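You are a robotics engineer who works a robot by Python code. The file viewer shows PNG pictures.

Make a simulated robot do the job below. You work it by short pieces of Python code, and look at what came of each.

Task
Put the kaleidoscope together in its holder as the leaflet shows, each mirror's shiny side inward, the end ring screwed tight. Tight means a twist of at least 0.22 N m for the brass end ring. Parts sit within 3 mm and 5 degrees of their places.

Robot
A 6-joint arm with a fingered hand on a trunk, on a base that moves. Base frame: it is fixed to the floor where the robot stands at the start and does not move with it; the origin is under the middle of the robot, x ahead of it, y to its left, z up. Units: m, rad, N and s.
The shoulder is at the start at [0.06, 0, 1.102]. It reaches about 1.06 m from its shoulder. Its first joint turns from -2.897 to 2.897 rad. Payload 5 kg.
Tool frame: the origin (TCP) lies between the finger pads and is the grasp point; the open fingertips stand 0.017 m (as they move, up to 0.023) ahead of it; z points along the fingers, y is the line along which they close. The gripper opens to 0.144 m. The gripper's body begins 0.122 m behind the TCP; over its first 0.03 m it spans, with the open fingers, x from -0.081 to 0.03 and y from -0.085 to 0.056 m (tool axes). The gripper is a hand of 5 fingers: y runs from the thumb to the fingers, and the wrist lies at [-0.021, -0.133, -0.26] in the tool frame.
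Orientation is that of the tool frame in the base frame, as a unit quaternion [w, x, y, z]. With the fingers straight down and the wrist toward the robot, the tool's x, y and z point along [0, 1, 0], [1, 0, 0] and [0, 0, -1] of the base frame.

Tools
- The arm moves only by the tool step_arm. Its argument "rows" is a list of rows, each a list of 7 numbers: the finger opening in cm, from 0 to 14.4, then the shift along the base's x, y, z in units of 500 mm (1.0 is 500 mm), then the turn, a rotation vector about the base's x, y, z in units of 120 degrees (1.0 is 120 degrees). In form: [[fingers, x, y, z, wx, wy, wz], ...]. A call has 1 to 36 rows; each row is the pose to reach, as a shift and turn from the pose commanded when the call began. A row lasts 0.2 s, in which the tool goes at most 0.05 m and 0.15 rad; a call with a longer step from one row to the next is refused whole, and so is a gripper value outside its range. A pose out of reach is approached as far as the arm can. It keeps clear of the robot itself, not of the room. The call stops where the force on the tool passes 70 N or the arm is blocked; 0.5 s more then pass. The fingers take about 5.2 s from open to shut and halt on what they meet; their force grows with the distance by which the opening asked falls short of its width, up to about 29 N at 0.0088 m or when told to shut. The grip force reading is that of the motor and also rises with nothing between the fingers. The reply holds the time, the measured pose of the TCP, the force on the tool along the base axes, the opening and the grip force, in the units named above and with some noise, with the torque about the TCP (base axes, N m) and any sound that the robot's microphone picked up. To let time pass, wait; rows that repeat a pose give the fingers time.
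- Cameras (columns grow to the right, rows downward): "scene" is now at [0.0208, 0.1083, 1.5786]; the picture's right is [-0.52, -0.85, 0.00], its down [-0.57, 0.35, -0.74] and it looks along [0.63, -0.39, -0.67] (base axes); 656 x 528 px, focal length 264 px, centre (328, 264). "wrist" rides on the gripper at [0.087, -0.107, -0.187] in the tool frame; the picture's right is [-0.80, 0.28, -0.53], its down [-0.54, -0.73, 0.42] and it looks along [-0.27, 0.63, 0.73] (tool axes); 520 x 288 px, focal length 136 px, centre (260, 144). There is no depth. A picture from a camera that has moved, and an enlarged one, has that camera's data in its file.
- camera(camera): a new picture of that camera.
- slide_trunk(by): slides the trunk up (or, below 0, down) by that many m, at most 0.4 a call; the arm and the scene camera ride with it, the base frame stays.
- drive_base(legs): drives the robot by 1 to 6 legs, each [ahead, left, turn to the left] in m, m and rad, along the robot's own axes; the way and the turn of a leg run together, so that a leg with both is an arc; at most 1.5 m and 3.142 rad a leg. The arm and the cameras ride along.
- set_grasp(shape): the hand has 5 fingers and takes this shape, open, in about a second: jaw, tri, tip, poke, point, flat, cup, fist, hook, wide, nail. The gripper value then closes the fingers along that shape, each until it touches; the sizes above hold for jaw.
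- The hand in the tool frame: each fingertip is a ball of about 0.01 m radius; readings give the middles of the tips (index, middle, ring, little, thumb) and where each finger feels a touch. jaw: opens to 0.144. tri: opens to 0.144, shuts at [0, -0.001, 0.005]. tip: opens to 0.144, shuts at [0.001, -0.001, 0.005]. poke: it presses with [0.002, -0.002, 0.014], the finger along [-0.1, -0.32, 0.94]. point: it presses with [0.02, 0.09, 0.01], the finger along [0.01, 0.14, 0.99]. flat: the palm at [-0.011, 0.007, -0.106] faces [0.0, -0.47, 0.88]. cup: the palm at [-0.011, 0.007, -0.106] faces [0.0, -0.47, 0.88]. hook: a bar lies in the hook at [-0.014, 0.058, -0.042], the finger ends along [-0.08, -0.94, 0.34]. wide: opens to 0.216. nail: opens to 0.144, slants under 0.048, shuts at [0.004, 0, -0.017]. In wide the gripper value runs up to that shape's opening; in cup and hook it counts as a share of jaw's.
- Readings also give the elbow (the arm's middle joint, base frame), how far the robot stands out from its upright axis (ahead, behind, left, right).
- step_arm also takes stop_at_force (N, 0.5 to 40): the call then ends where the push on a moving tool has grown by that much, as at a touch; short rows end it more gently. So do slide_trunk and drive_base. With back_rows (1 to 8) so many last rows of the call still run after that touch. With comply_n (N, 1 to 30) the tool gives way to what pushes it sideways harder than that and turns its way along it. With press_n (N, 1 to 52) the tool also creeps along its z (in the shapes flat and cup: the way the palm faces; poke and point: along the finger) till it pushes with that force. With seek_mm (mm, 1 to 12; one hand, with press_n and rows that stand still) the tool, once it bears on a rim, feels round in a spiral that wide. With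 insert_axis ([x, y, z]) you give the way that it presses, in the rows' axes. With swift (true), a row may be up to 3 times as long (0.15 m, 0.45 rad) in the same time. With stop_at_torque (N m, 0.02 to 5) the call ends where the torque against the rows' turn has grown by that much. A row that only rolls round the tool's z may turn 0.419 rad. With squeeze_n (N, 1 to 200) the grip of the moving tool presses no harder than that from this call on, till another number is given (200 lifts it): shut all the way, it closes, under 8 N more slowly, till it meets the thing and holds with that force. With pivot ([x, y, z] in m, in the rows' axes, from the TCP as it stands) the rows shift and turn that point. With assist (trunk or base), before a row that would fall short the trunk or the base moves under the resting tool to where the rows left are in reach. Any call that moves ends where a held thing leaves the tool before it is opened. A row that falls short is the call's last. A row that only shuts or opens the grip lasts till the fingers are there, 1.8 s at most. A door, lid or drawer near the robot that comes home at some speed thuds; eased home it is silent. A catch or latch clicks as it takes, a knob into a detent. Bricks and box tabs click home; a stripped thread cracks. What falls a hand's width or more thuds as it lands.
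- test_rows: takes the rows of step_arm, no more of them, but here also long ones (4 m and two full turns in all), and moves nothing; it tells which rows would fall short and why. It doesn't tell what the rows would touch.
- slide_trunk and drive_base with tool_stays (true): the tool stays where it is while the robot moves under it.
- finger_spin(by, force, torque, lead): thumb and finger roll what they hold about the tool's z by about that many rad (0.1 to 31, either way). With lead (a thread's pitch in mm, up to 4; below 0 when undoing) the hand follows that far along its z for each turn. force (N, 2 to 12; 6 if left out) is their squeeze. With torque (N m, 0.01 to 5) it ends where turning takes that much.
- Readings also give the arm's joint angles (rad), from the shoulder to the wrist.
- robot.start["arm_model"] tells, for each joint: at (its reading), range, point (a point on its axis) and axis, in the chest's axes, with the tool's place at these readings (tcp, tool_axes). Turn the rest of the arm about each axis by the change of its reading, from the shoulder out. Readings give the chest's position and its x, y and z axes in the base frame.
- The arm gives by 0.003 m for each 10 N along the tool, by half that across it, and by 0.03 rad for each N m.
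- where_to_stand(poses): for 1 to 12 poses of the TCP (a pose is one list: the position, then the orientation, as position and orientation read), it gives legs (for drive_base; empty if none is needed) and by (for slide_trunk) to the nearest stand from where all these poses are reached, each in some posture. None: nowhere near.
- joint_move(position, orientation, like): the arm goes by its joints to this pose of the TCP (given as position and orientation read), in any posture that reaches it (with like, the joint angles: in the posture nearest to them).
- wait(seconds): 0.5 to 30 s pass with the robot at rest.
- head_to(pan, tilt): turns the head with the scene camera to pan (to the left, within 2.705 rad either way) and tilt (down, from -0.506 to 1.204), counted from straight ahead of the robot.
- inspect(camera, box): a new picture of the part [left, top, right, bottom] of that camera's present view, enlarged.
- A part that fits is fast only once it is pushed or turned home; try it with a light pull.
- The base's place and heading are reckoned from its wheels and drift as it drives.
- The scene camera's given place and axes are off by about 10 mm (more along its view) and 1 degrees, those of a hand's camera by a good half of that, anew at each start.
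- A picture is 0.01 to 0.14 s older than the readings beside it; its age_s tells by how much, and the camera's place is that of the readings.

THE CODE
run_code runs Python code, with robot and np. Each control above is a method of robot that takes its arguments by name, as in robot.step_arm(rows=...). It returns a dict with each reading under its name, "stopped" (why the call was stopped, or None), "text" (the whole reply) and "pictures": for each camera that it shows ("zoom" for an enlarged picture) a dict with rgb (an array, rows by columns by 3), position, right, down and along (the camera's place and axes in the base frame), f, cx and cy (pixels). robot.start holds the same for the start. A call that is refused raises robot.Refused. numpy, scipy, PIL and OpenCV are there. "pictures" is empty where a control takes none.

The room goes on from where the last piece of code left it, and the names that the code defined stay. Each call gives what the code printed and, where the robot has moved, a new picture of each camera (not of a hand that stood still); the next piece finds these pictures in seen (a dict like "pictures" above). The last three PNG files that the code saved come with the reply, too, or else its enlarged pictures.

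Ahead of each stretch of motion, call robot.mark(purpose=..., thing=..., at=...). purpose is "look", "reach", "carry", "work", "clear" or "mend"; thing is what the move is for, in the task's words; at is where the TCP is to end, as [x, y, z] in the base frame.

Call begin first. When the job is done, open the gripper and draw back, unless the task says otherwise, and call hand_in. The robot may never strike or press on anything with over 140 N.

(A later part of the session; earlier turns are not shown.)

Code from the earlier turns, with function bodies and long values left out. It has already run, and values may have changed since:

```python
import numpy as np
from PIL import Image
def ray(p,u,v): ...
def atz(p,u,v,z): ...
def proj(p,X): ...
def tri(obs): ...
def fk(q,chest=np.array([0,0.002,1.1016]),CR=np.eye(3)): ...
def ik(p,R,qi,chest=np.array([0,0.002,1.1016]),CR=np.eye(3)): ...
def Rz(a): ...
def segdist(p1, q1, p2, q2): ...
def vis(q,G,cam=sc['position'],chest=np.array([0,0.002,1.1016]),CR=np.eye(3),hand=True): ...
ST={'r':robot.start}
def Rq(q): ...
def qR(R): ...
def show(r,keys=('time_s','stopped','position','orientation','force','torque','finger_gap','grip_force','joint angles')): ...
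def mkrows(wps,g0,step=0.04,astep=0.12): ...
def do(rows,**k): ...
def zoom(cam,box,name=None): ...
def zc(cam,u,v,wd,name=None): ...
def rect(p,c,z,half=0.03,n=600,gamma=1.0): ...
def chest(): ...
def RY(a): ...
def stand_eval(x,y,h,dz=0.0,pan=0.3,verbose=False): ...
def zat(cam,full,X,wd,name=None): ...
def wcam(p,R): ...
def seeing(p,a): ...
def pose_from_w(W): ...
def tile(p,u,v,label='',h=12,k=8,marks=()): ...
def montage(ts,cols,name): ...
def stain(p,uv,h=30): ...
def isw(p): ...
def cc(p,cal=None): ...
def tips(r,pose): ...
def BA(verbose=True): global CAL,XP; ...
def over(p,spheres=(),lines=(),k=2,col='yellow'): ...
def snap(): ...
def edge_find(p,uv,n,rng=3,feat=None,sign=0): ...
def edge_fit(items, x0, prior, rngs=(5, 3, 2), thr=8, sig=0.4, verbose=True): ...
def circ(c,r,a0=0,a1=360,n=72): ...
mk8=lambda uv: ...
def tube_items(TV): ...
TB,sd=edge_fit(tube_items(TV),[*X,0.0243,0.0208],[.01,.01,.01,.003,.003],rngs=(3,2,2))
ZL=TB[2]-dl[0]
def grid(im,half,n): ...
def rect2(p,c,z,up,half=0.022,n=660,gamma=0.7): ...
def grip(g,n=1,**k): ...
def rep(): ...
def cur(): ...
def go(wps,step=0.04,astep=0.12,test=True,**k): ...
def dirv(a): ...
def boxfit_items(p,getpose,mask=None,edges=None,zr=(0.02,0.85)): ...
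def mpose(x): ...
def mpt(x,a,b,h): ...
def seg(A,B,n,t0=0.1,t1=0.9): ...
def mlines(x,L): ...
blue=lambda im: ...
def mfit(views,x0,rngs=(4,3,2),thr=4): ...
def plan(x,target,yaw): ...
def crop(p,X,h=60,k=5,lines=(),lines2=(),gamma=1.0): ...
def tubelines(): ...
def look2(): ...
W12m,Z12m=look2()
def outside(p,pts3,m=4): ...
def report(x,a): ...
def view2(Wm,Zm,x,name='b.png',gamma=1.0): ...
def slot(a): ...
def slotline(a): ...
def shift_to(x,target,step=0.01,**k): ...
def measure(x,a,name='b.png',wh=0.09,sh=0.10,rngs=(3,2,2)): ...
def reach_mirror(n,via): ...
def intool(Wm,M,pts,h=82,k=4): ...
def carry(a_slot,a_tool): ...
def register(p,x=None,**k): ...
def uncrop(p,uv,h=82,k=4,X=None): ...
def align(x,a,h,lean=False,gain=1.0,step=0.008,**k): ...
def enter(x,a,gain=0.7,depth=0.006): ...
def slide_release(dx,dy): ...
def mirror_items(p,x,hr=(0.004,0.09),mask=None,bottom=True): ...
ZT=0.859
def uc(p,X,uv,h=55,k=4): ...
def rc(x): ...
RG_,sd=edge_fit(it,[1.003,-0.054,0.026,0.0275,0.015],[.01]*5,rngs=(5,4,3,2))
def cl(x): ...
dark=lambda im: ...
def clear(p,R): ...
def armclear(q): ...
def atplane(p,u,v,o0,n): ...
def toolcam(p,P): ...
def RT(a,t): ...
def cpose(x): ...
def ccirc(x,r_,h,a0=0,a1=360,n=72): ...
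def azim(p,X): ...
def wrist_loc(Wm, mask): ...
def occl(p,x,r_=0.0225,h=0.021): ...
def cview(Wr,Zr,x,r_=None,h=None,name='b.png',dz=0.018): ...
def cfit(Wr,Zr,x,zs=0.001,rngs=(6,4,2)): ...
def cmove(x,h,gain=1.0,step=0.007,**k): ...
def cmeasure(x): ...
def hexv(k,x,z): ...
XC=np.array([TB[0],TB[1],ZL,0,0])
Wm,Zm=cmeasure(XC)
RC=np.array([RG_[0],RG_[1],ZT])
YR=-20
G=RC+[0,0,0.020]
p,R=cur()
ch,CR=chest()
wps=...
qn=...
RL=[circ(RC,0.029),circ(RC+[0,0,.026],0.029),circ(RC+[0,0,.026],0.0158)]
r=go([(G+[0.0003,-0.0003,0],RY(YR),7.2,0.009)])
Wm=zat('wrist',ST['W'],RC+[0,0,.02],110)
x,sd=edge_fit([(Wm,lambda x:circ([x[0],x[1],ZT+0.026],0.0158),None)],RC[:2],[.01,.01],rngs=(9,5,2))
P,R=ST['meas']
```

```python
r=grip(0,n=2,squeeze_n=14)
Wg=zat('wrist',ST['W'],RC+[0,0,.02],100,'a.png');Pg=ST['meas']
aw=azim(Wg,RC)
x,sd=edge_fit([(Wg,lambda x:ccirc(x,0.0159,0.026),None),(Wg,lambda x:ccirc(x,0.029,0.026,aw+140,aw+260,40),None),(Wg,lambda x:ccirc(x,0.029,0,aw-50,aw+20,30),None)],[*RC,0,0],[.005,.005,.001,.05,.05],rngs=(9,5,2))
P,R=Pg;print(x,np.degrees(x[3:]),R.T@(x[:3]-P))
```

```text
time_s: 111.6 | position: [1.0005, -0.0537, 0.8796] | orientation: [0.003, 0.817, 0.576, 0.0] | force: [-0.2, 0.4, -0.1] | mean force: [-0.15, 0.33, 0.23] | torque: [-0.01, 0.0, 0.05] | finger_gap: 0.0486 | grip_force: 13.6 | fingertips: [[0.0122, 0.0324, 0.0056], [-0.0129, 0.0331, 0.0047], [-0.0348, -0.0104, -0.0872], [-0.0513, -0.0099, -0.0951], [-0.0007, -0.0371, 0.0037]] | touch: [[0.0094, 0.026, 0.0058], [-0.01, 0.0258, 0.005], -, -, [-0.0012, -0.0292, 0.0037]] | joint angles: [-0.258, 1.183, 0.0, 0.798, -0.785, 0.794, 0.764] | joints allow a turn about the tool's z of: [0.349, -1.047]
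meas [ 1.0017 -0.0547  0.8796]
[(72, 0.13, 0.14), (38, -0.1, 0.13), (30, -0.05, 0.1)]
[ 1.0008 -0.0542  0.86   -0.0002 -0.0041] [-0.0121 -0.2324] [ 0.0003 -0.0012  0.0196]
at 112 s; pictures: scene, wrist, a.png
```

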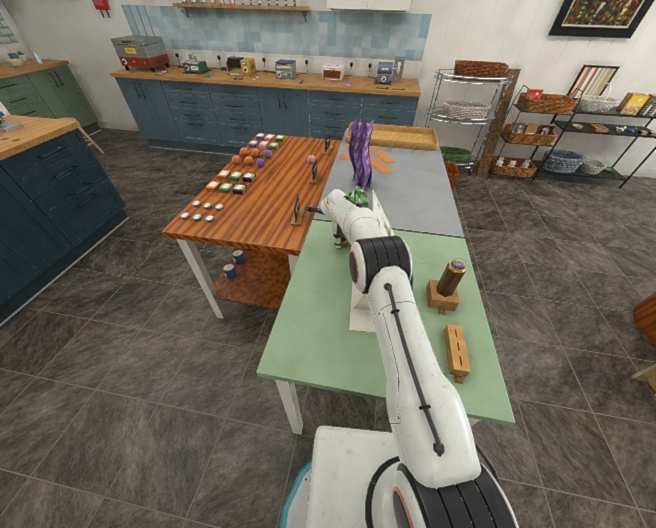

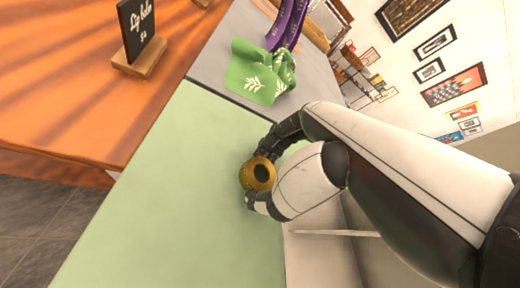

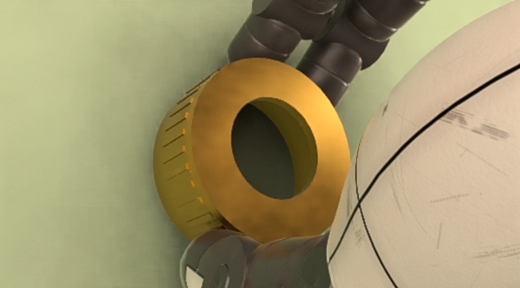

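```python
RO=np.array([0.0003,-0.0012,0.0196]);Y0=88
H=np.array([TB[0],TB[1],1.062])-RY(Y0)@RO
p,R=cur()
wps=[(p+[-0.003,0.010,0.016],R,0,0.01),((0.97,-0.015,0.97),R,0,0.028),((0.93,-0.015,1.11),R,0,0.04),((0.875,-0.07,1.205),RY(-10),0,0.043),((0.78,-0.29,1.205),RY(38),0,0.043),(H+[0.005,0.025,0.06],RY(Y0-12),0,0.035),(H,RY(Y0),0,0.016)]
qn=np.array(ST['r']['joint angles']);m=1
for w_ in wps:
    qn,e=ik(np.array(w_[0]),w_[1],qn,ch,CR);c_=clear(np.array(w_[0]),w_[1])+armclear(qn);m=min(m,*c_);print(c_,qn.round(2),round(e,4))
for a in range(88,-110,-15):
    qn,e=ik(np.array([TB[0],TB[1],1.047]),RY(a),qn,ch,CR);print(a,qn.round(2),round(e,4),min(clear(np.array([TB[0],TB[1],1.047]),RY(a))+armclear(qn)))
print(len(mkrows(wps,0,0.04,0.135)))
assert m>0.03
r=go(wps,astep=0.135)
XR=np.array([TB[0],TB[1],1.062,0,0])
Wm=zat('wrist',ST['W'],TB[:3]+[0,0,0.02],100,'a.png');Zm=zat('scene',ST['S'],TB[:3]+[0,0,0.02],109)
def rview(Wr,Zr,x,name='b.png',dz=0.022):
    L=[ccirc(x,0.029,0),ccirc(x,0.029,0.026),ccirc(x,0.0159,0.026)];L2=[circ(TB[:3],TB[3])]
    Image.fromarray(np.hstack([crop(Wr,TB[:3]+[0,0,dz],h=150,k=2.2,lines=L,lines2=L2),crop(Zr,TB[:3]+[0,0,dz],h=110,k=3,lines=L,lines2=L2)])).save(name)
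rview(Wm,Zm,XR)
```

```text
[0.035, 0.038, 0.102, 0.099, 0.079, 0.109, 0.089, 0.08, 0.063, 0.066] [-0.27  1.18  0.    0.77 -0.78  0.84  0.74] 0.0
[0.042, 0.055, 0.095, 0.113, 0.118, 0.174, 0.154, 0.145, 0.128, 0.1] [-0.32  1.    0.    0.91 -0.8   0.91  0.75] 0.0
[0.114, 0.051, 0.084, 0.093, 0.124, 0.255, 0.24, 0.239, 0.229, 0.184] [-0.34  0.75  0.    0.99 -0.8   1.1   0.6 ] 0.0
[0.2, 0.121, 0.113, 0.079, 0.091, 0.325, 0.337, 0.324, 0.289, 0.239] [-0.25  0.46  0.    1.22 -0.61  1.04  0.28] 0.0
[0.217, 0.174, 0.125, 0.105, 0.153, 0.354, 0.397, 0.385, 0.356, 0.303] [ 0.31  0.32  0.    1.42  0.24  1.28 -1.53] 0.0
[0.23, 0.204, 0.162, 0.157, 0.228, 0.321, 0.331, 0.35, 0.36, 0.35] [ 0.49  0.65  0.    1.08 -0.    1.93 -2.49] 0.0
[0.225, 0.191, 0.159, 0.153, 0.224, 0.301, 0.301, 0.322, 0.337, 0.34] [ 0.51  0.79  0.    1.   -0.12  2.05 -2.76] 0.0
88 [ 0.51  0.81  0.    1.04 -0.08  1.96 -2.76] 0.0 0.137
73 [ 0.53  0.71  0.    1.22  0.11  1.71 -2.49] 0.0 0.133
58 [ 0.55  0.6   0.    1.39  0.27  1.46 -2.25] 0.0 0.133
43 [ 0.55  0.51  0.    1.54  0.4   1.22 -2.01] 0.0 0.137
28 [ 0.53  0.42  0.    1.68  0.5   0.97 -1.75] 0.0 0.145
13 [ 0.5   0.34  0.    1.79  0.55  0.74 -1.44] 0.0 0.156
-2 [ 0.45  0.28  0.    1.87  0.45  0.52 -1.01] 0.0 0.169
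-17 [ 0.38  0.25  0.    1.92  0.05  0.39 -0.31] 0.0 0.156
-32 [ 0.31  0.24  0.    1.93 -0.53  0.43  0.48] 0.0 0.141
-47 [ 0.24  0.26  0.    1.9  -0.87  0.62  0.96] 0.0 0.129
-62 [ 0.18  0.31  0.    1.83 -1.01  0.85  1.21] 0.0 0.122
-77 [ 0.14  0.38  0.    1.73 -1.07  1.09  1.36] 0.0 0.119
-92 [ 0.12  0.46  0.    1.61 -1.1   1.34  1.46] 0.0 0.121
-107 [ 0.11  0.56  0.    1.46 -1.12  1.58  1.52] 0.0 0.12
30
time_s: 118.9 | position: [0.7409, -0.4178, 1.0822] | force: [-0.9, 0.0, -1.5] | torque: [0.0, 0.0, 0.0] | finger_gap: 0.0481 | grip_force: 14.2 | fingertips: [[0.0128, 0.0337, 0.0057], [-0.0121, 0.033, 0.005], [-0.0341, -0.0054, -0.0929], [-0.051, -0.0082, -0.1004], [-0.0007, -0.0371, 0.0037]] | touch: [[0.0094, 0.0262, 0.0065], [-0.0087, 0.0257, 0.0046], -, -, [0.0004, -0.0291, 0.0036]] | joint angles: [0.508, 0.796, 0.0, 0.988, -0.129, 2.068, -2.779] | joints allow a turn about the tool's z of: [1.745, -0.175]
err mm [-0.7  0.2  0.6] deg [0.35 0.22 0.51] pic [-0.1  0.9  1.5]
at 119 s; pictures: scene, wrist, a.png, b.png
```

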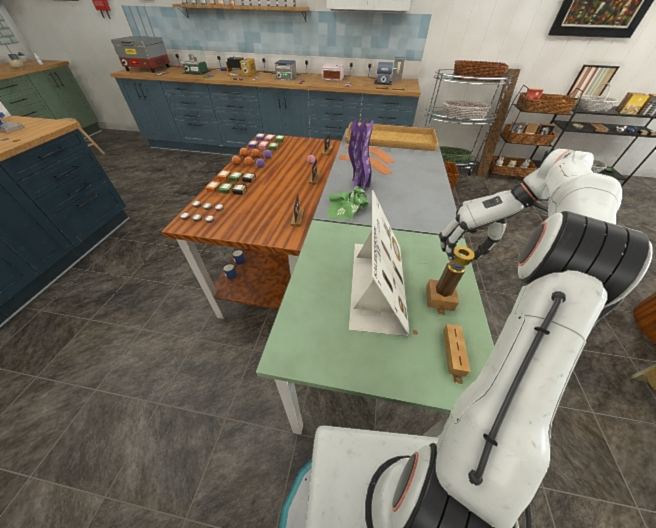

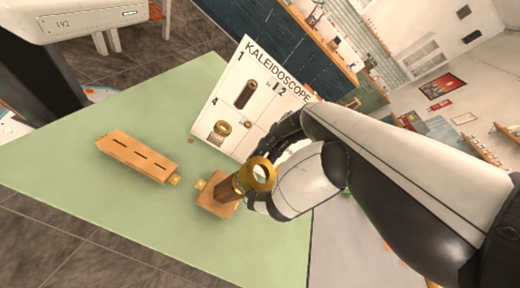

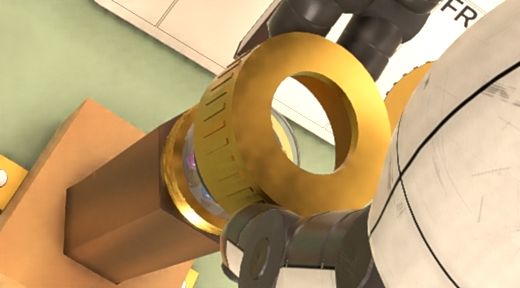

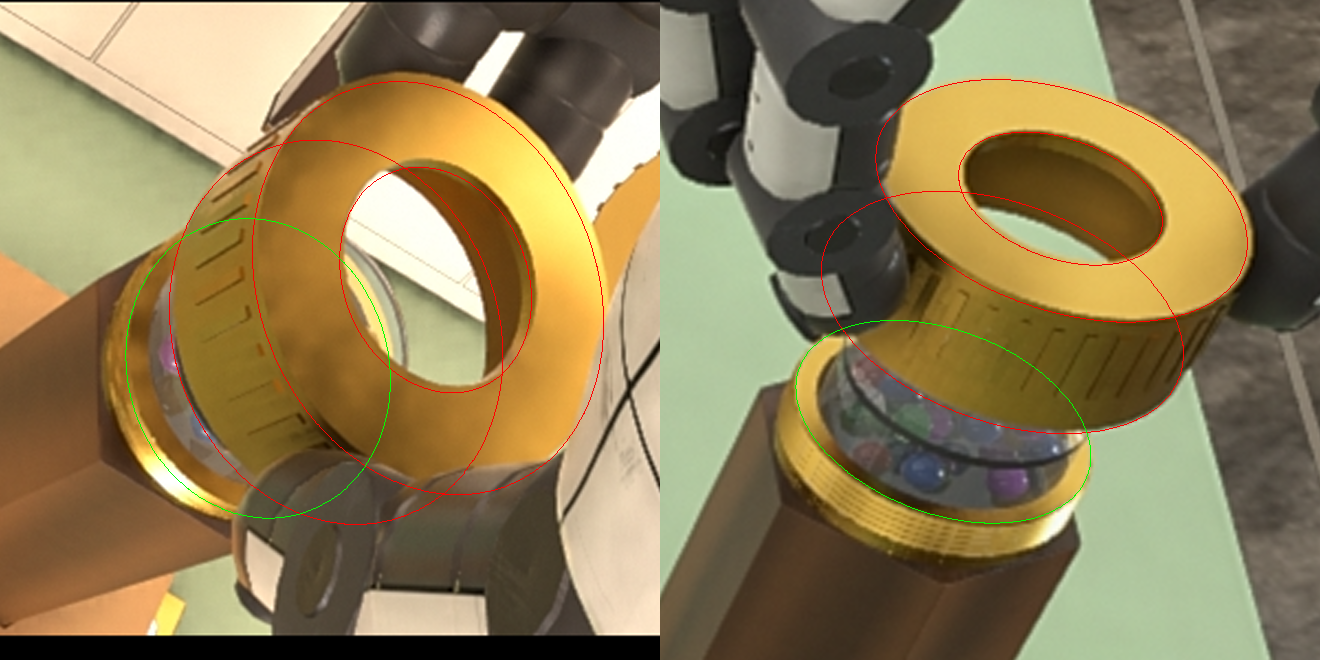

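```python
def hexp(k,r_,z): return np.array([TB[0],TB[1],z])+r_*dirv(114.8+60*k)
def hex_items(p,get,mask=None):
    a=azim(p,TB[:3]);it=[];vis_=[k for k in range(6) if np.cos(np.radians(144.8+60*k-a))>0.12]
    for k in sorted({j%6 for k in vis_ for j in(k,k+1)}):
        if not(k in vis_ and (k-1)%6 in vis_): it.append((p,lambda x,k=k:seg(hexp(k,get(x)[0],0.975),hexp(k,get(x)[0],1.018),25,0,1)+get(x)[2],mask))
    return it
x,sd=edge_fit(hex_items(Z12m,lambda x:(x[0],0,np.array([x[1],x[2],0]))),[0.0295,0,0],[.003,.0005,.0005]);print(x);HR=x[0]
def reg_hex(p,mask=None):
    e=dirv(azim(p,TB[:3])+90);x,sd=edge_fit(hex_items(p,lambda x:(HR,0,x[0]*e),mask),[0.0],[0.005],rngs=(9,5,2));print('side shift mm',x*1000)
    return {**p,'position':p['position']-x[0]*e}
def rfit1(p,x,zs):
    a=azim(p,x[:3])
    it=[(p,lambda x:ccirc(x,0.0159,0.026),None),(p,lambda x:ccirc(x,0.029,0.026,a+140,a+240,40),None),(p,lambda x:ccirc(x,0.029,0,a-45,a+20,30),None)]
    x,sd=edge_fit(it,x,[.005,.005,zs,.05,.05],rngs=(7,4,2));e=dirv(a+90)
    print('az %.0f'%a,'rel',((x[:3]-TB[:3])*1000).round(2),'tilt',np.degrees(x[3:]).round(2),'side',round((x[:3]-TB[:3])@e*1000,2));return x,e
def rmeasure(x):
    Wm=zat('wrist',ST['W'],TB[:3]+[0,0,0.01],100,'a.png');Zm=zat('scene',ST['S'],TB[:3]+[0,0,0.0],109)
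    Wr,Zr=reg_hex(Wm),reg_hex(Zm);(xw,ew),(xz,ez)=rfit1(Wr,x,0.0001),rfit1(Zr,x,0.0001)
    A=np.array([ew[:2],ez[:2],[.15,0],[0,.15]]);xy=np.linalg.lstsq(A,[(xw[:3]-TB[:3])@ew,(xz[:3]-TB[:3])@ez,0,0],rcond=None)[0]
    d=xz[:3]-cc(Zr)['position'];t=((TB[:2]+xy-xz[:2])@d[:2])/(d[:2]@d[:2])
    X=np.r_[TB[:2]+xy,xz[2]+t*d[2],(xw[3:]+xz[3:])/2];print('ring rel mm',((X[:3]-TB[:3])*1000).round(2),'tilt',np.degrees(X[3:]).round(2))
    rview(Wr,Zr,X,dz=max(0.0,(X[2]-TB[2])*0.7));return X
XR=rmeasure(XR)
```

```text
[(25, -0.0, 0.02), (25, -0.01, 0.04)]
[ 0.0287 -0.     -0.    ]
[(25, -0.41, 0.41), (25, 0.28, 0.28)]
side shift mm [-0.8118]
[(25, -0.02, 0.04), (25, 0.04, 0.06)]
side shift mm [0.1217]
[(64, 0.09, 0.16), (38, -0.14, 0.22), (27, -0.06, 0.44)]
az -131 rel [ 0.15  0.15 28.53] tilt [0.43 0.02] side 0.02
[(72, 0.12, 0.13), (39, -0.05, 0.1), (28, -0.12, 0.15)]
az 149 rel [ 0.44 -0.74 26.94] tilt [-0.08  0.32] side 0.41
ring rel mm [-0.26 -0.32 27.59] tilt [0.18 0.17]
at 119 s; pictures: a.png, b.png
```

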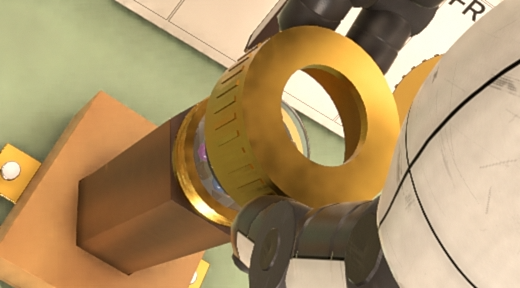

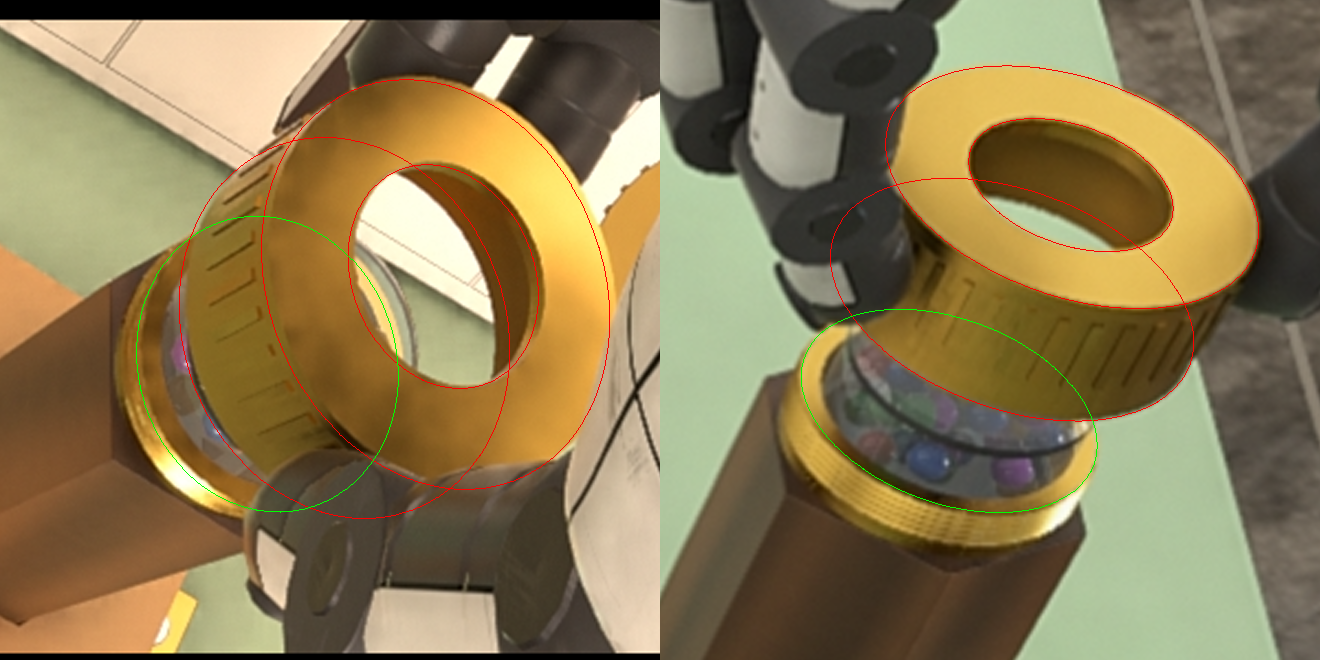

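```python
p,R=cur();z0=rep()[0][2];d=np.array([0.0002,0.0003,0])
robot.mark(purpose='carry',thing='brass end ring',at=[float(p[0]),float(p[1]),1.048])
r=go([((p[0]+d[0],p[1]+d[1],1.059),R,0,0.005),((p[0]+d[0],p[1]+d[1],1.042),R,0,0.0014)],stop_at_force=3.0)
XR[2]+=rep()[0][2]-z0;XR[:2]=TB[:2]
XR=rmeasure(XR)
```

```text
time_s: 122.5 | position: [0.7418, -0.4171, 1.0502] | force: [-0.2, -0.5, -1.5] | torque: [-0.01, 0.01, -0.03] | finger_gap: 0.0481 | grip_force: 13.4 | fingertips: [[0.0128, 0.0337, 0.0057], [-0.0119, 0.0327, 0.0064], [-0.0341, -0.0054, -0.0929], [-0.051, -0.0082, -0.1004], [-0.0007, -0.0371, 0.0037]] | touch: [[0.0095, 0.0258, 0.0065], [-0.0084, 0.0259, 0.007], -, -, [0.0003, -0.0289, 0.0038]] | joint angles: [0.506, 0.813, 0.0, 1.037, -0.086, 1.983, -2.768] | joints allow a turn about the tool's z of: [1.571, -0.175] | stopped in row 16: the force on the tool changed by as much as was asked; the commanded pose now lies on the row's line, as far along as the tool got
err mm [0.  0.6 8.2] deg [0.35 0.22 0.51] pic [-0.5 -0.   8.4]
[(25, 0.06, 0.06), (10, -0.36, 0.4)]
side shift mm [-0.5892]
[(25, -0.01, 0.05), (18, 0.0, 0.06)]
side shift mm [-0.1476]
[(72, 0.08, 0.16), (39, -0.07, 0.26), (30, 0.01, 0.15)]
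az -131 rel [-0.2  -0.22 -4.42] tilt [0.29 0.29] side -0.01
[(71, 0.2, 0.2), (40, -0.09, 0.13), (26, -0.24, 0.24)]
az 149 rel [-0.99  0.69 -4.4 ] tilt [-0.01  0.15] side -0.09
ring rel mm [ 0.05  0.07 -5.43] tilt [0.14 0.22]
at 122 s; pictures: scene, wrist, a.png, b.png
```

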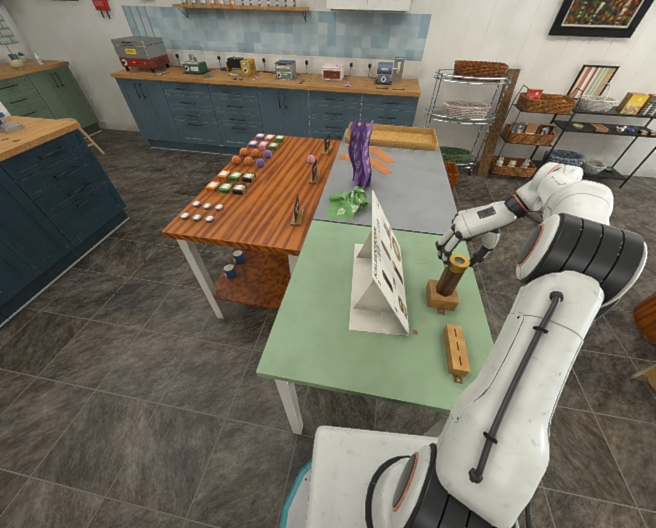

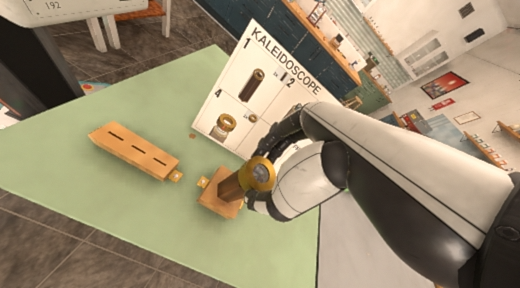

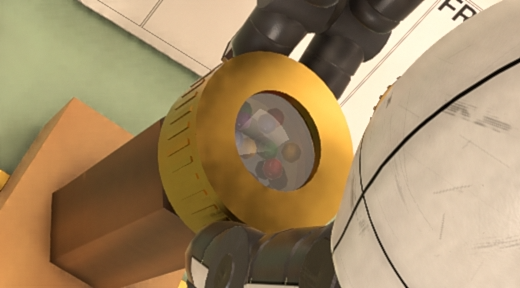

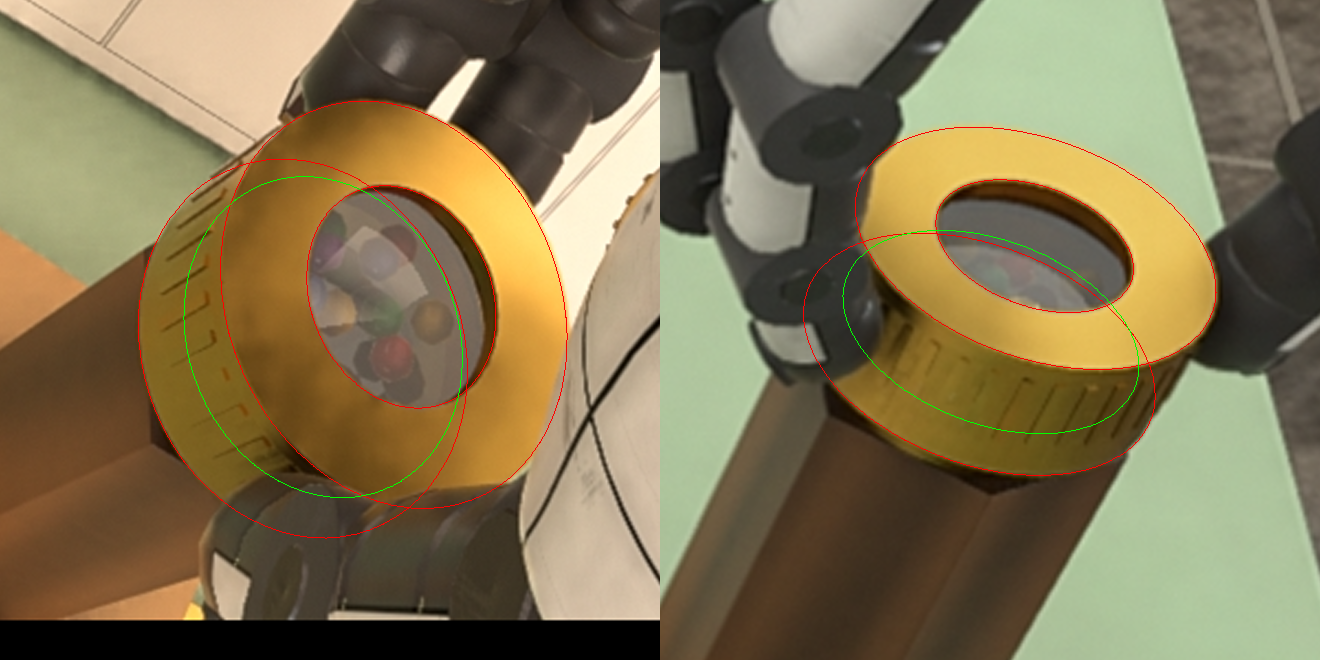

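```python
def yaw_now():
    R=rep()[1];return np.degrees(np.arctan2(R[1,1],R[0,1]))
def turn(a_end,pitch=0.0,stepf=lambda a:5.7 if(a>2 or a<-48) else 4.2,**k):
    a0=yaw_now();a=a0;rows=[];piv=rep()[1]@np.array([RO[0],RO[1],0])
    while a>a_end+0.5:
        a=max(a_end,a-stepf(a));rows.append([0,0,0,float(pitch*(a-a0)/360/0.5),0,0,float((a-a0)/120)])
    t=robot.test_rows(rows=rows)['text'];assert 'every row is in reach' in t,t
    r=robot.step_arm(rows=rows,pivot=[float(v) for v in piv],**k);ST['r']=r;ST['cmd']=None;snap()
    print(' | '.join(l for l in r['text'].split('\n') if not l.startswith(('elbow','trunk travel','robot x','stands out','chest','head pan','shape'))));print('yaw',a0,'->',yaw_now());return r
robot.mark(purpose='work',thing='brass end ring',at=[float(TB[0]),float(TB[1]),1.048])
r=turn(5,press_n=3,stop_at_torque=0.15)
XR=rmeasure(XR)
```

```text
time_s: 126.0 | position: [0.742, -0.4186, 1.05] | orientation: [0.001, 0.675, 0.738, 0.001] | force: [0.0, 0.8, -0.5] | torque: [-0.01, -0.02, 0.01] | finger_gap: 0.0481 | grip_force: 14.1 | fingertips: [[0.0128, 0.0337, 0.0057], [-0.0119, 0.0327, 0.0064], [-0.0341, -0.0054, -0.0929], [-0.051, -0.0082, -0.1004], [-0.0007, -0.0371, 0.0037]] | touch: [[0.0104, 0.0263, 0.0067], [-0.0091, 0.0261, 0.0058], -, -, [-0.0014, -0.0283, 0.004]] | joint angles: [0.476, 0.304, 0.0, 1.833, 0.52, 0.621, -1.23] | joints allow a turn about the tool's z of: [0.175, -1.571]
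yaw 88.50969899331588 -> 5.105806489703976
[(6, -0.5, 0.81), (24, 0.03, 0.07)]
side shift mm [-0.6305]
[(20, 0.09, 0.1), (25, -0.08, 0.08)]
side shift mm [0.0426]
[(70, 0.1, 0.15), (39, -0.07, 0.18), (30, -0.07, 0.12)]
az 145 rel [ 0.33  0.02 -5.27] tilt [ 0.16 -0.23] side -0.2
[(67, 0.09, 0.12), (40, -0.06, 0.14), (30, -0.16, 0.16)]
az 149 rel [ 0.25  0.01 -5.41] tilt [ 0.2  -0.36] side -0.14
ring rel mm [ 0.18  0.09 -5.33] tilt [ 0.18 -0.3 ]
at 126 s; pictures: scene, wrist, a.png, b.png
```

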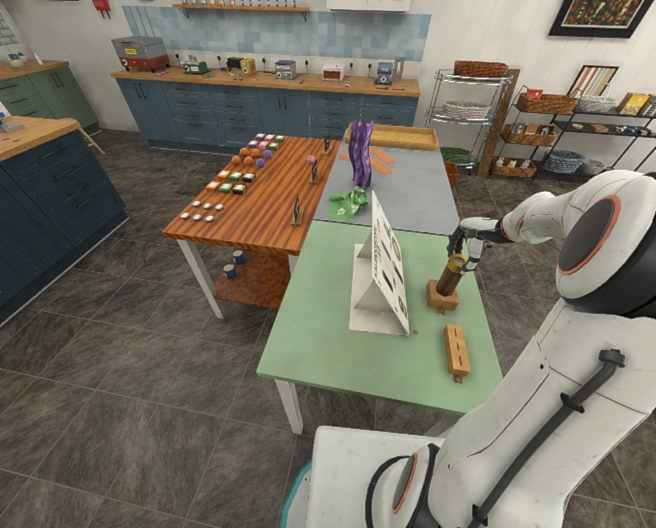

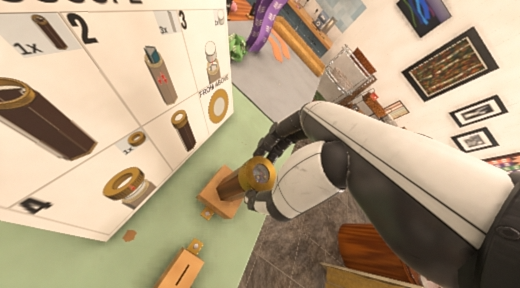

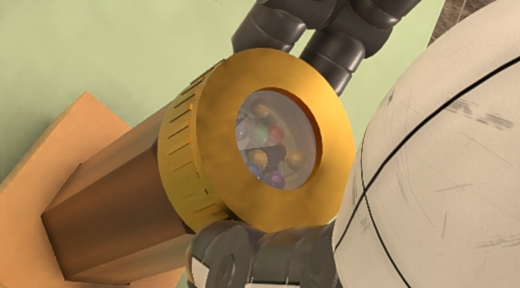

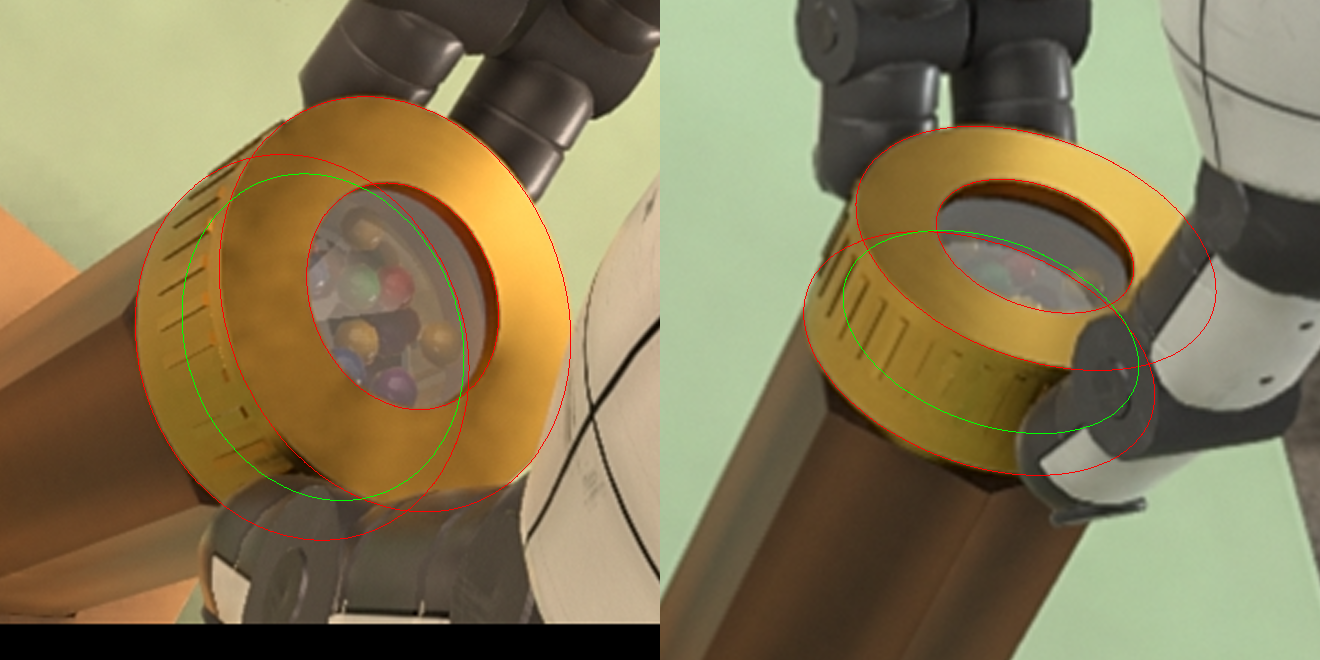

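```python
r=turn(-95,press_n=5,stop_at_torque=0.15)
XR=rmeasure(XR)
```

```text
time_s: 130.5 | position: [0.7408, -0.4187, 1.0487] | orientation: [0.005, 0.999, -0.046, 0.002] | force: [-0.5, 1.0, 3.2] | torque: [0.12, 0.0, 0.03] | finger_gap: 0.0482 | grip_force: 13.9 | fingertips: [[0.0119, 0.0326, 0.0047], [-0.0119, 0.0327, 0.0064], [-0.0341, -0.0054, -0.0929], [-0.051, -0.0082, -0.1004], [-0.0012, -0.0381, 0.0043]] | touch: [[0.0086, 0.0254, 0.0046], [-0.0085, 0.0261, 0.0051], -, -, [-0.0008, -0.0298, 0.0042]] | joint angles: [0.113, 0.482, 0.0, 1.58, -1.115, 1.388, 1.48] | joints allow a turn about the tool's z of: [1.396, -1.047]
yaw 5.105806489703976 -> -95.27401531857107
[(7, -1.04, 1.37), (16, 0.05, 0.09)]
side shift mm [-2.3042]
[(25, 0.08, 0.08), (24, -0.09, 0.09)]
side shift mm [-0.1687]
[(70, 0.06, 0.09), (37, -0.05, 0.11), (30, 0.01, 0.1)]
az 46 rel [-0.29  1.67 -5.72] tilt [-0.22  0.14] side 1.38
[(72, 0.15, 0.15), (26, -0.07, 0.17), (30, -0.35, 0.35)]
az 149 rel [-0.55  0.56 -5.3 ] tilt [0.33 0.08] side -0.2
ring rel mm [-1.05  0.86 -4.81] tilt [0.06 0.11]
at 131 s; pictures: scene, wrist, a.png, b.png
```

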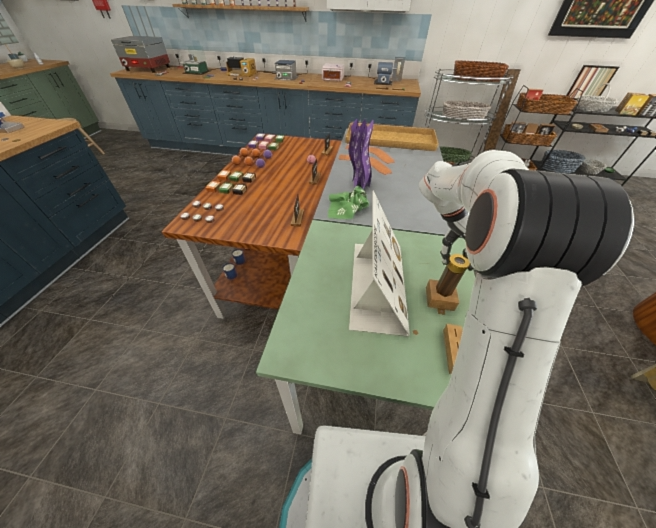

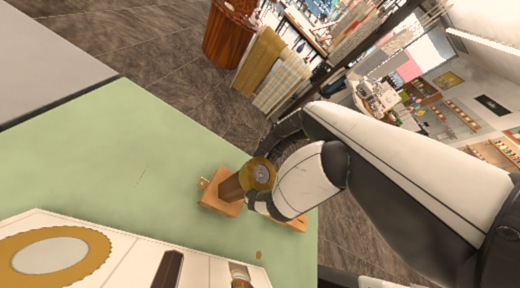

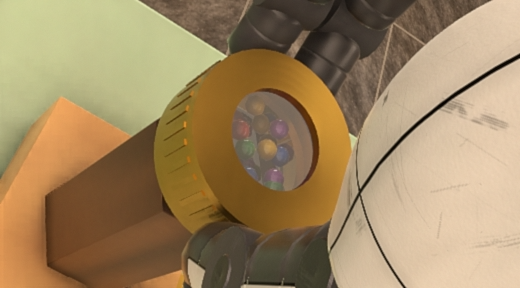

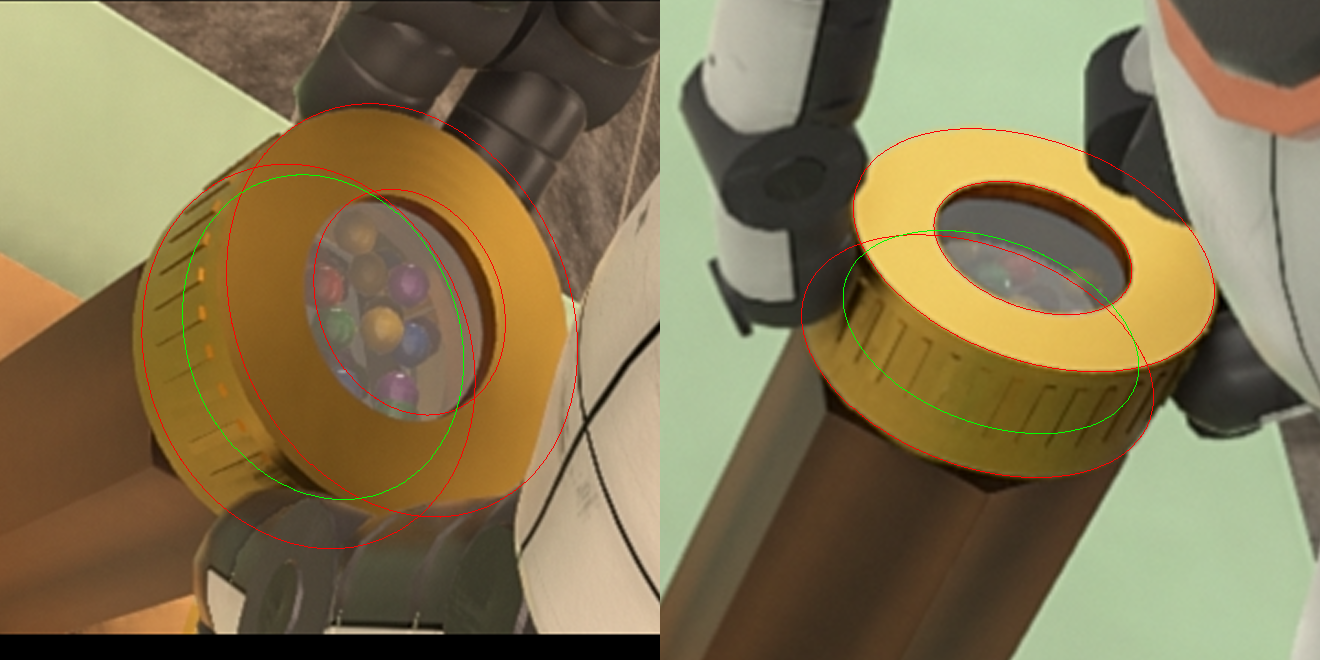

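```python
def ringz():
    Zm=zat('scene',ST['S'],TB[:3]+[0,0,-0.02],109);Zr=reg_hex(Zm);x,e=rfit1(Zr,XR,0.0001)
    d=x[:3]-cc(Zr)['position'];t=((TB[:2]-x[:2])@d[:2])/(d[:2]@d[:2]);XR[:]=np.r_[TB[:2],x[2]+t*d[2],0,0];print('RING Z rel mm',round((XR[2]-TB[2])*1000,2))
    Wm=zat('wrist',ST['W'],TB[:3]+[0,0,0.0],100);rview(Wm,Zr,XR,dz=0.0)
XR=np.r_[TB[:2],TB[2]-0.0059,0,0];ringz()
def regrip(a=88):
    p,R=cur();a0=yaw_now();z=XR[2]+0.0202
    P=lambda a:np.array([TB[0]+0.0003,TB[1]+0.0005,z])-RY(a)@np.array([RO[0],RO[1],0])
    robot.mark(purpose='reach',thing='brass end ring',at=P(a).tolist())
    r=go([(p,R,6.6),(P(a0+12),RY(a0+12),7.6),(P((a0+a)/2),RY((a0+a)/2),8.2),(P(a-25),RY(a-25),8.0),(P(a-5),RY(a-5),7.0),(P(a),RY(a),6.8)],astep=0.148)
    return r
r=regrip()
ringz()
```

```text
[(25, 0.13, 0.13), (24, -0.14, 0.14)]
side shift mm [-0.2506]
[(72, 0.19, 0.19), (28, -0.07, 0.2), (30, -0.35, 0.35)]
az 149 rel [ 0.09  0.1  -5.87] tilt [0.25 0.1 ] side -0.13
RING Z rel mm -5.85
Traceback (most recent call last):
  File "code82", line 13, in <module>
    r=regrip()
  File "code82", line 11, in regrip
    r=go([(p,R,6.6),(P(a0+12),RY(a0+12),7.6),(P((a0+a)/2),RY((a0+a)/2),8.2),(P(a-25),RY(a-25),8.0),(P(a-5),RY(a-5),7.0),(P(a),RY(a),6.8)],astep=0.148)
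  File "code37", line 8, in go
    if 'every row is in reach' not in t: raise Exception(t)
                                         ^^^^^^^^^^^^^^^^^^
Exception: would fall short: row 25 (row 25: joint 5 at its end (1 is at the shoulder); short by 0.002 m and 1.641 rad; another posture of the arm reaches the last pose; with assist the robot looks for a place from which the rows are in reach)
fingertips at the last pose, as now bent (base frame): [[0.731, -0.385, 1.042], [0.755, -0.386, 1.041], [0.776, -0.425, 1.141], [0.793, -0.428, 1.148], [0.741, -0.456, 1.044]]
at 131 s; pictures: scene, wrist, b.png
```

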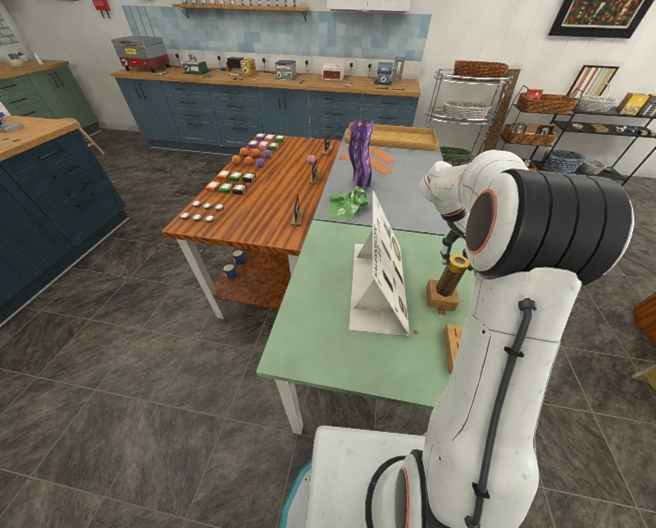

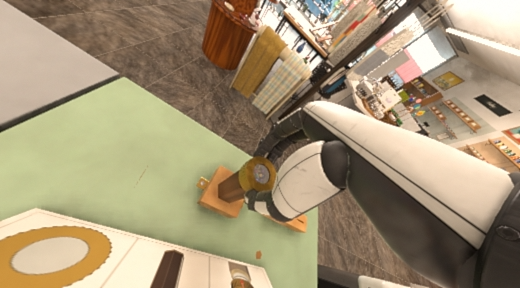

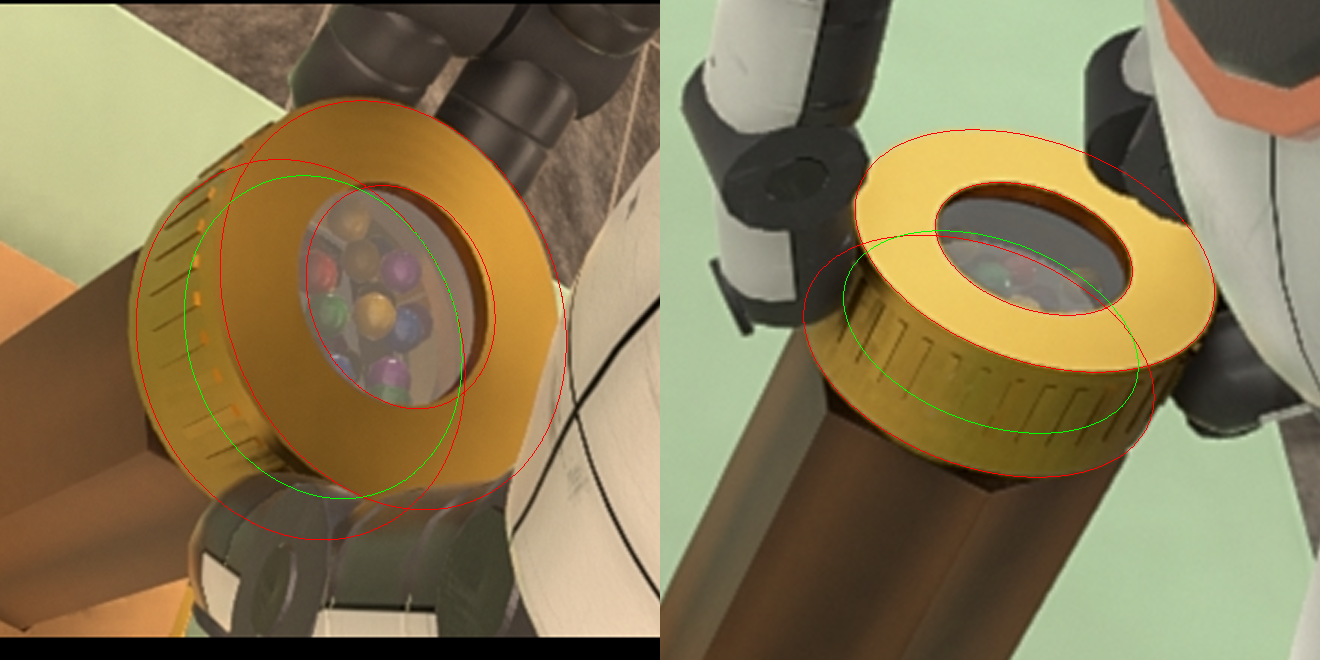

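```python
r=regrip(83.5)
ringz()
```

```text
time_s: 137.5 | position: [0.7413, -0.4179, 1.0475] | force: [-1.1, -0.4, -0.2] | torque: [0.03, 0.0, -0.02] | finger_gap: 0.067 | grip_force: 0.0 | fingertips: [[0.0121, 0.0439, 0.0063], [-0.0114, 0.0437, 0.0051], [-0.0345, -0.0103, -0.0793], [-0.0515, -0.012, -0.0877], [0.0002, -0.0441, 0.0039]] | joint angles: [0.515, 0.771, 0.0, 1.11, -0.012, 1.869, -2.67] | joints allow a turn about the tool's z of: [1.571, -0.175]
err mm [-0.7 -0.4 -1.9] deg [-0.47 -0.2   0.08] pic [ 0.4 -1.2 -3. ]
[(25, 0.1, 0.1), (22, -0.15, 0.17)]
side shift mm [-0.1698]
[(72, 0.19, 0.19), (40, -0.06, 0.09), (30, -0.29, 0.29)]
az 149 rel [-0.02 -0.07 -5.83] tilt [-0.37  0.06] side 0.07
RING Z rel mm -5.81
at 137 s; pictures: scene, wrist, b.png
```

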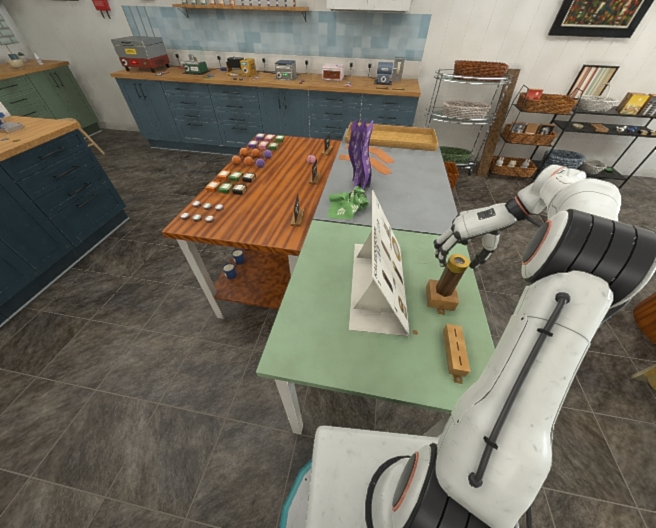

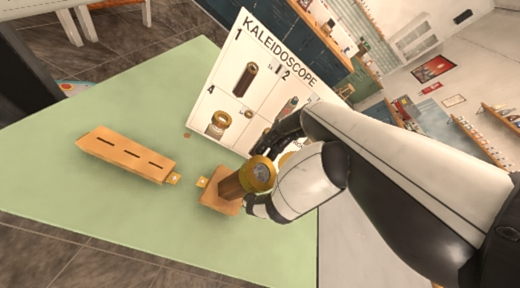

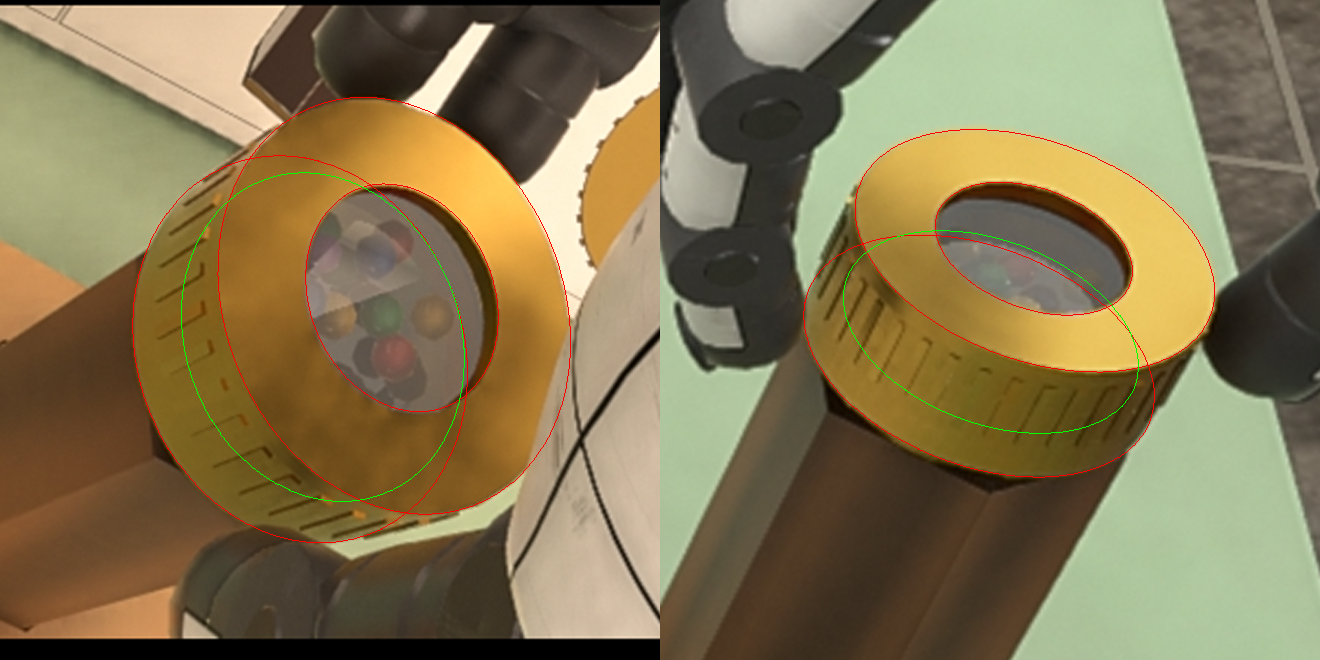

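```python
robot.mark(purpose='work',thing='brass end ring',at=[float(TB[0]),float(TB[1]),1.046])
r=grip(0,squeeze_n=10)
r=turn(-94.5,press_n=4,stop_at_torque=0.13)
XR[2]-=0.001;ringz()
```

```text
time_s: 139.0 | position: [0.7416, -0.4183, 1.0473] | orientation: [0.001, 0.057, 0.998, -0.003] | force: [0.2, 0.4, 0.4] | mean force: [0.09, 0.05, 0.13] | torque: [0.03, 0.0, -0.01] | finger_gap: 0.0501 | grip_force: 9.8 | fingertips: [[0.0123, 0.0356, 0.0062], [-0.0128, 0.0355, 0.0049], [-0.0346, -0.01, -0.0849], [-0.0504, -0.0103, -0.0943], [0.0001, -0.0372, 0.0039]] | touch: [[0.0094, 0.0274, 0.0059], [-0.0088, 0.0271, 0.005], -, -, [-0.0002, -0.0278, 0.0044]] | joint angles: [0.515, 0.775, 0.0, 1.107, -0.014, 1.873, -2.667] | joints allow a turn about the tool's z of: [1.571, -0.175]
meas [ 0.7421 -0.42    1.0471]
time_s: 146.2 | position: [0.7414, -0.4196, 1.047] | orientation: [-0.005, 0.999, -0.037, 0.0] | force: [-1.3, 2.1, 4.7] | torque: [0.04, 0.03, 0.01] | finger_gap: 0.0495 | grip_force: 9.9 | fingertips: [[0.0117, 0.0345, 0.0066], [-0.0125, 0.0345, 0.0049], [-0.0356, -0.006, -0.0928], [-0.0522, -0.0079, -0.0998], [0.0001, -0.0372, 0.0039]] | touch: [[0.0092, 0.0264, 0.0055], [-0.0086, 0.0258, 0.0046], -, -, [0.0, -0.0291, 0.0047]] | joint angles: [0.122, 0.476, 0.0, 1.588, -1.091, 1.358, 1.464] | joints allow a turn about the tool's z of: [1.396, -1.047]
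yaw 83.4619000628155 -> -94.24229882071201
[(25, 0.13, 0.13), (23, -0.16, 0.18)]
side shift mm [0.2101]
[(72, 0.17, 0.17), (25, -0.08, 0.12), (30, -0.3, 0.3)]
az 149 rel [ 1.52 -0.84 -6.78] tilt [0.45 0.36] side -0.06
RING Z rel mm -5.32
at 146 s; pictures: scene, wrist, b.png
```

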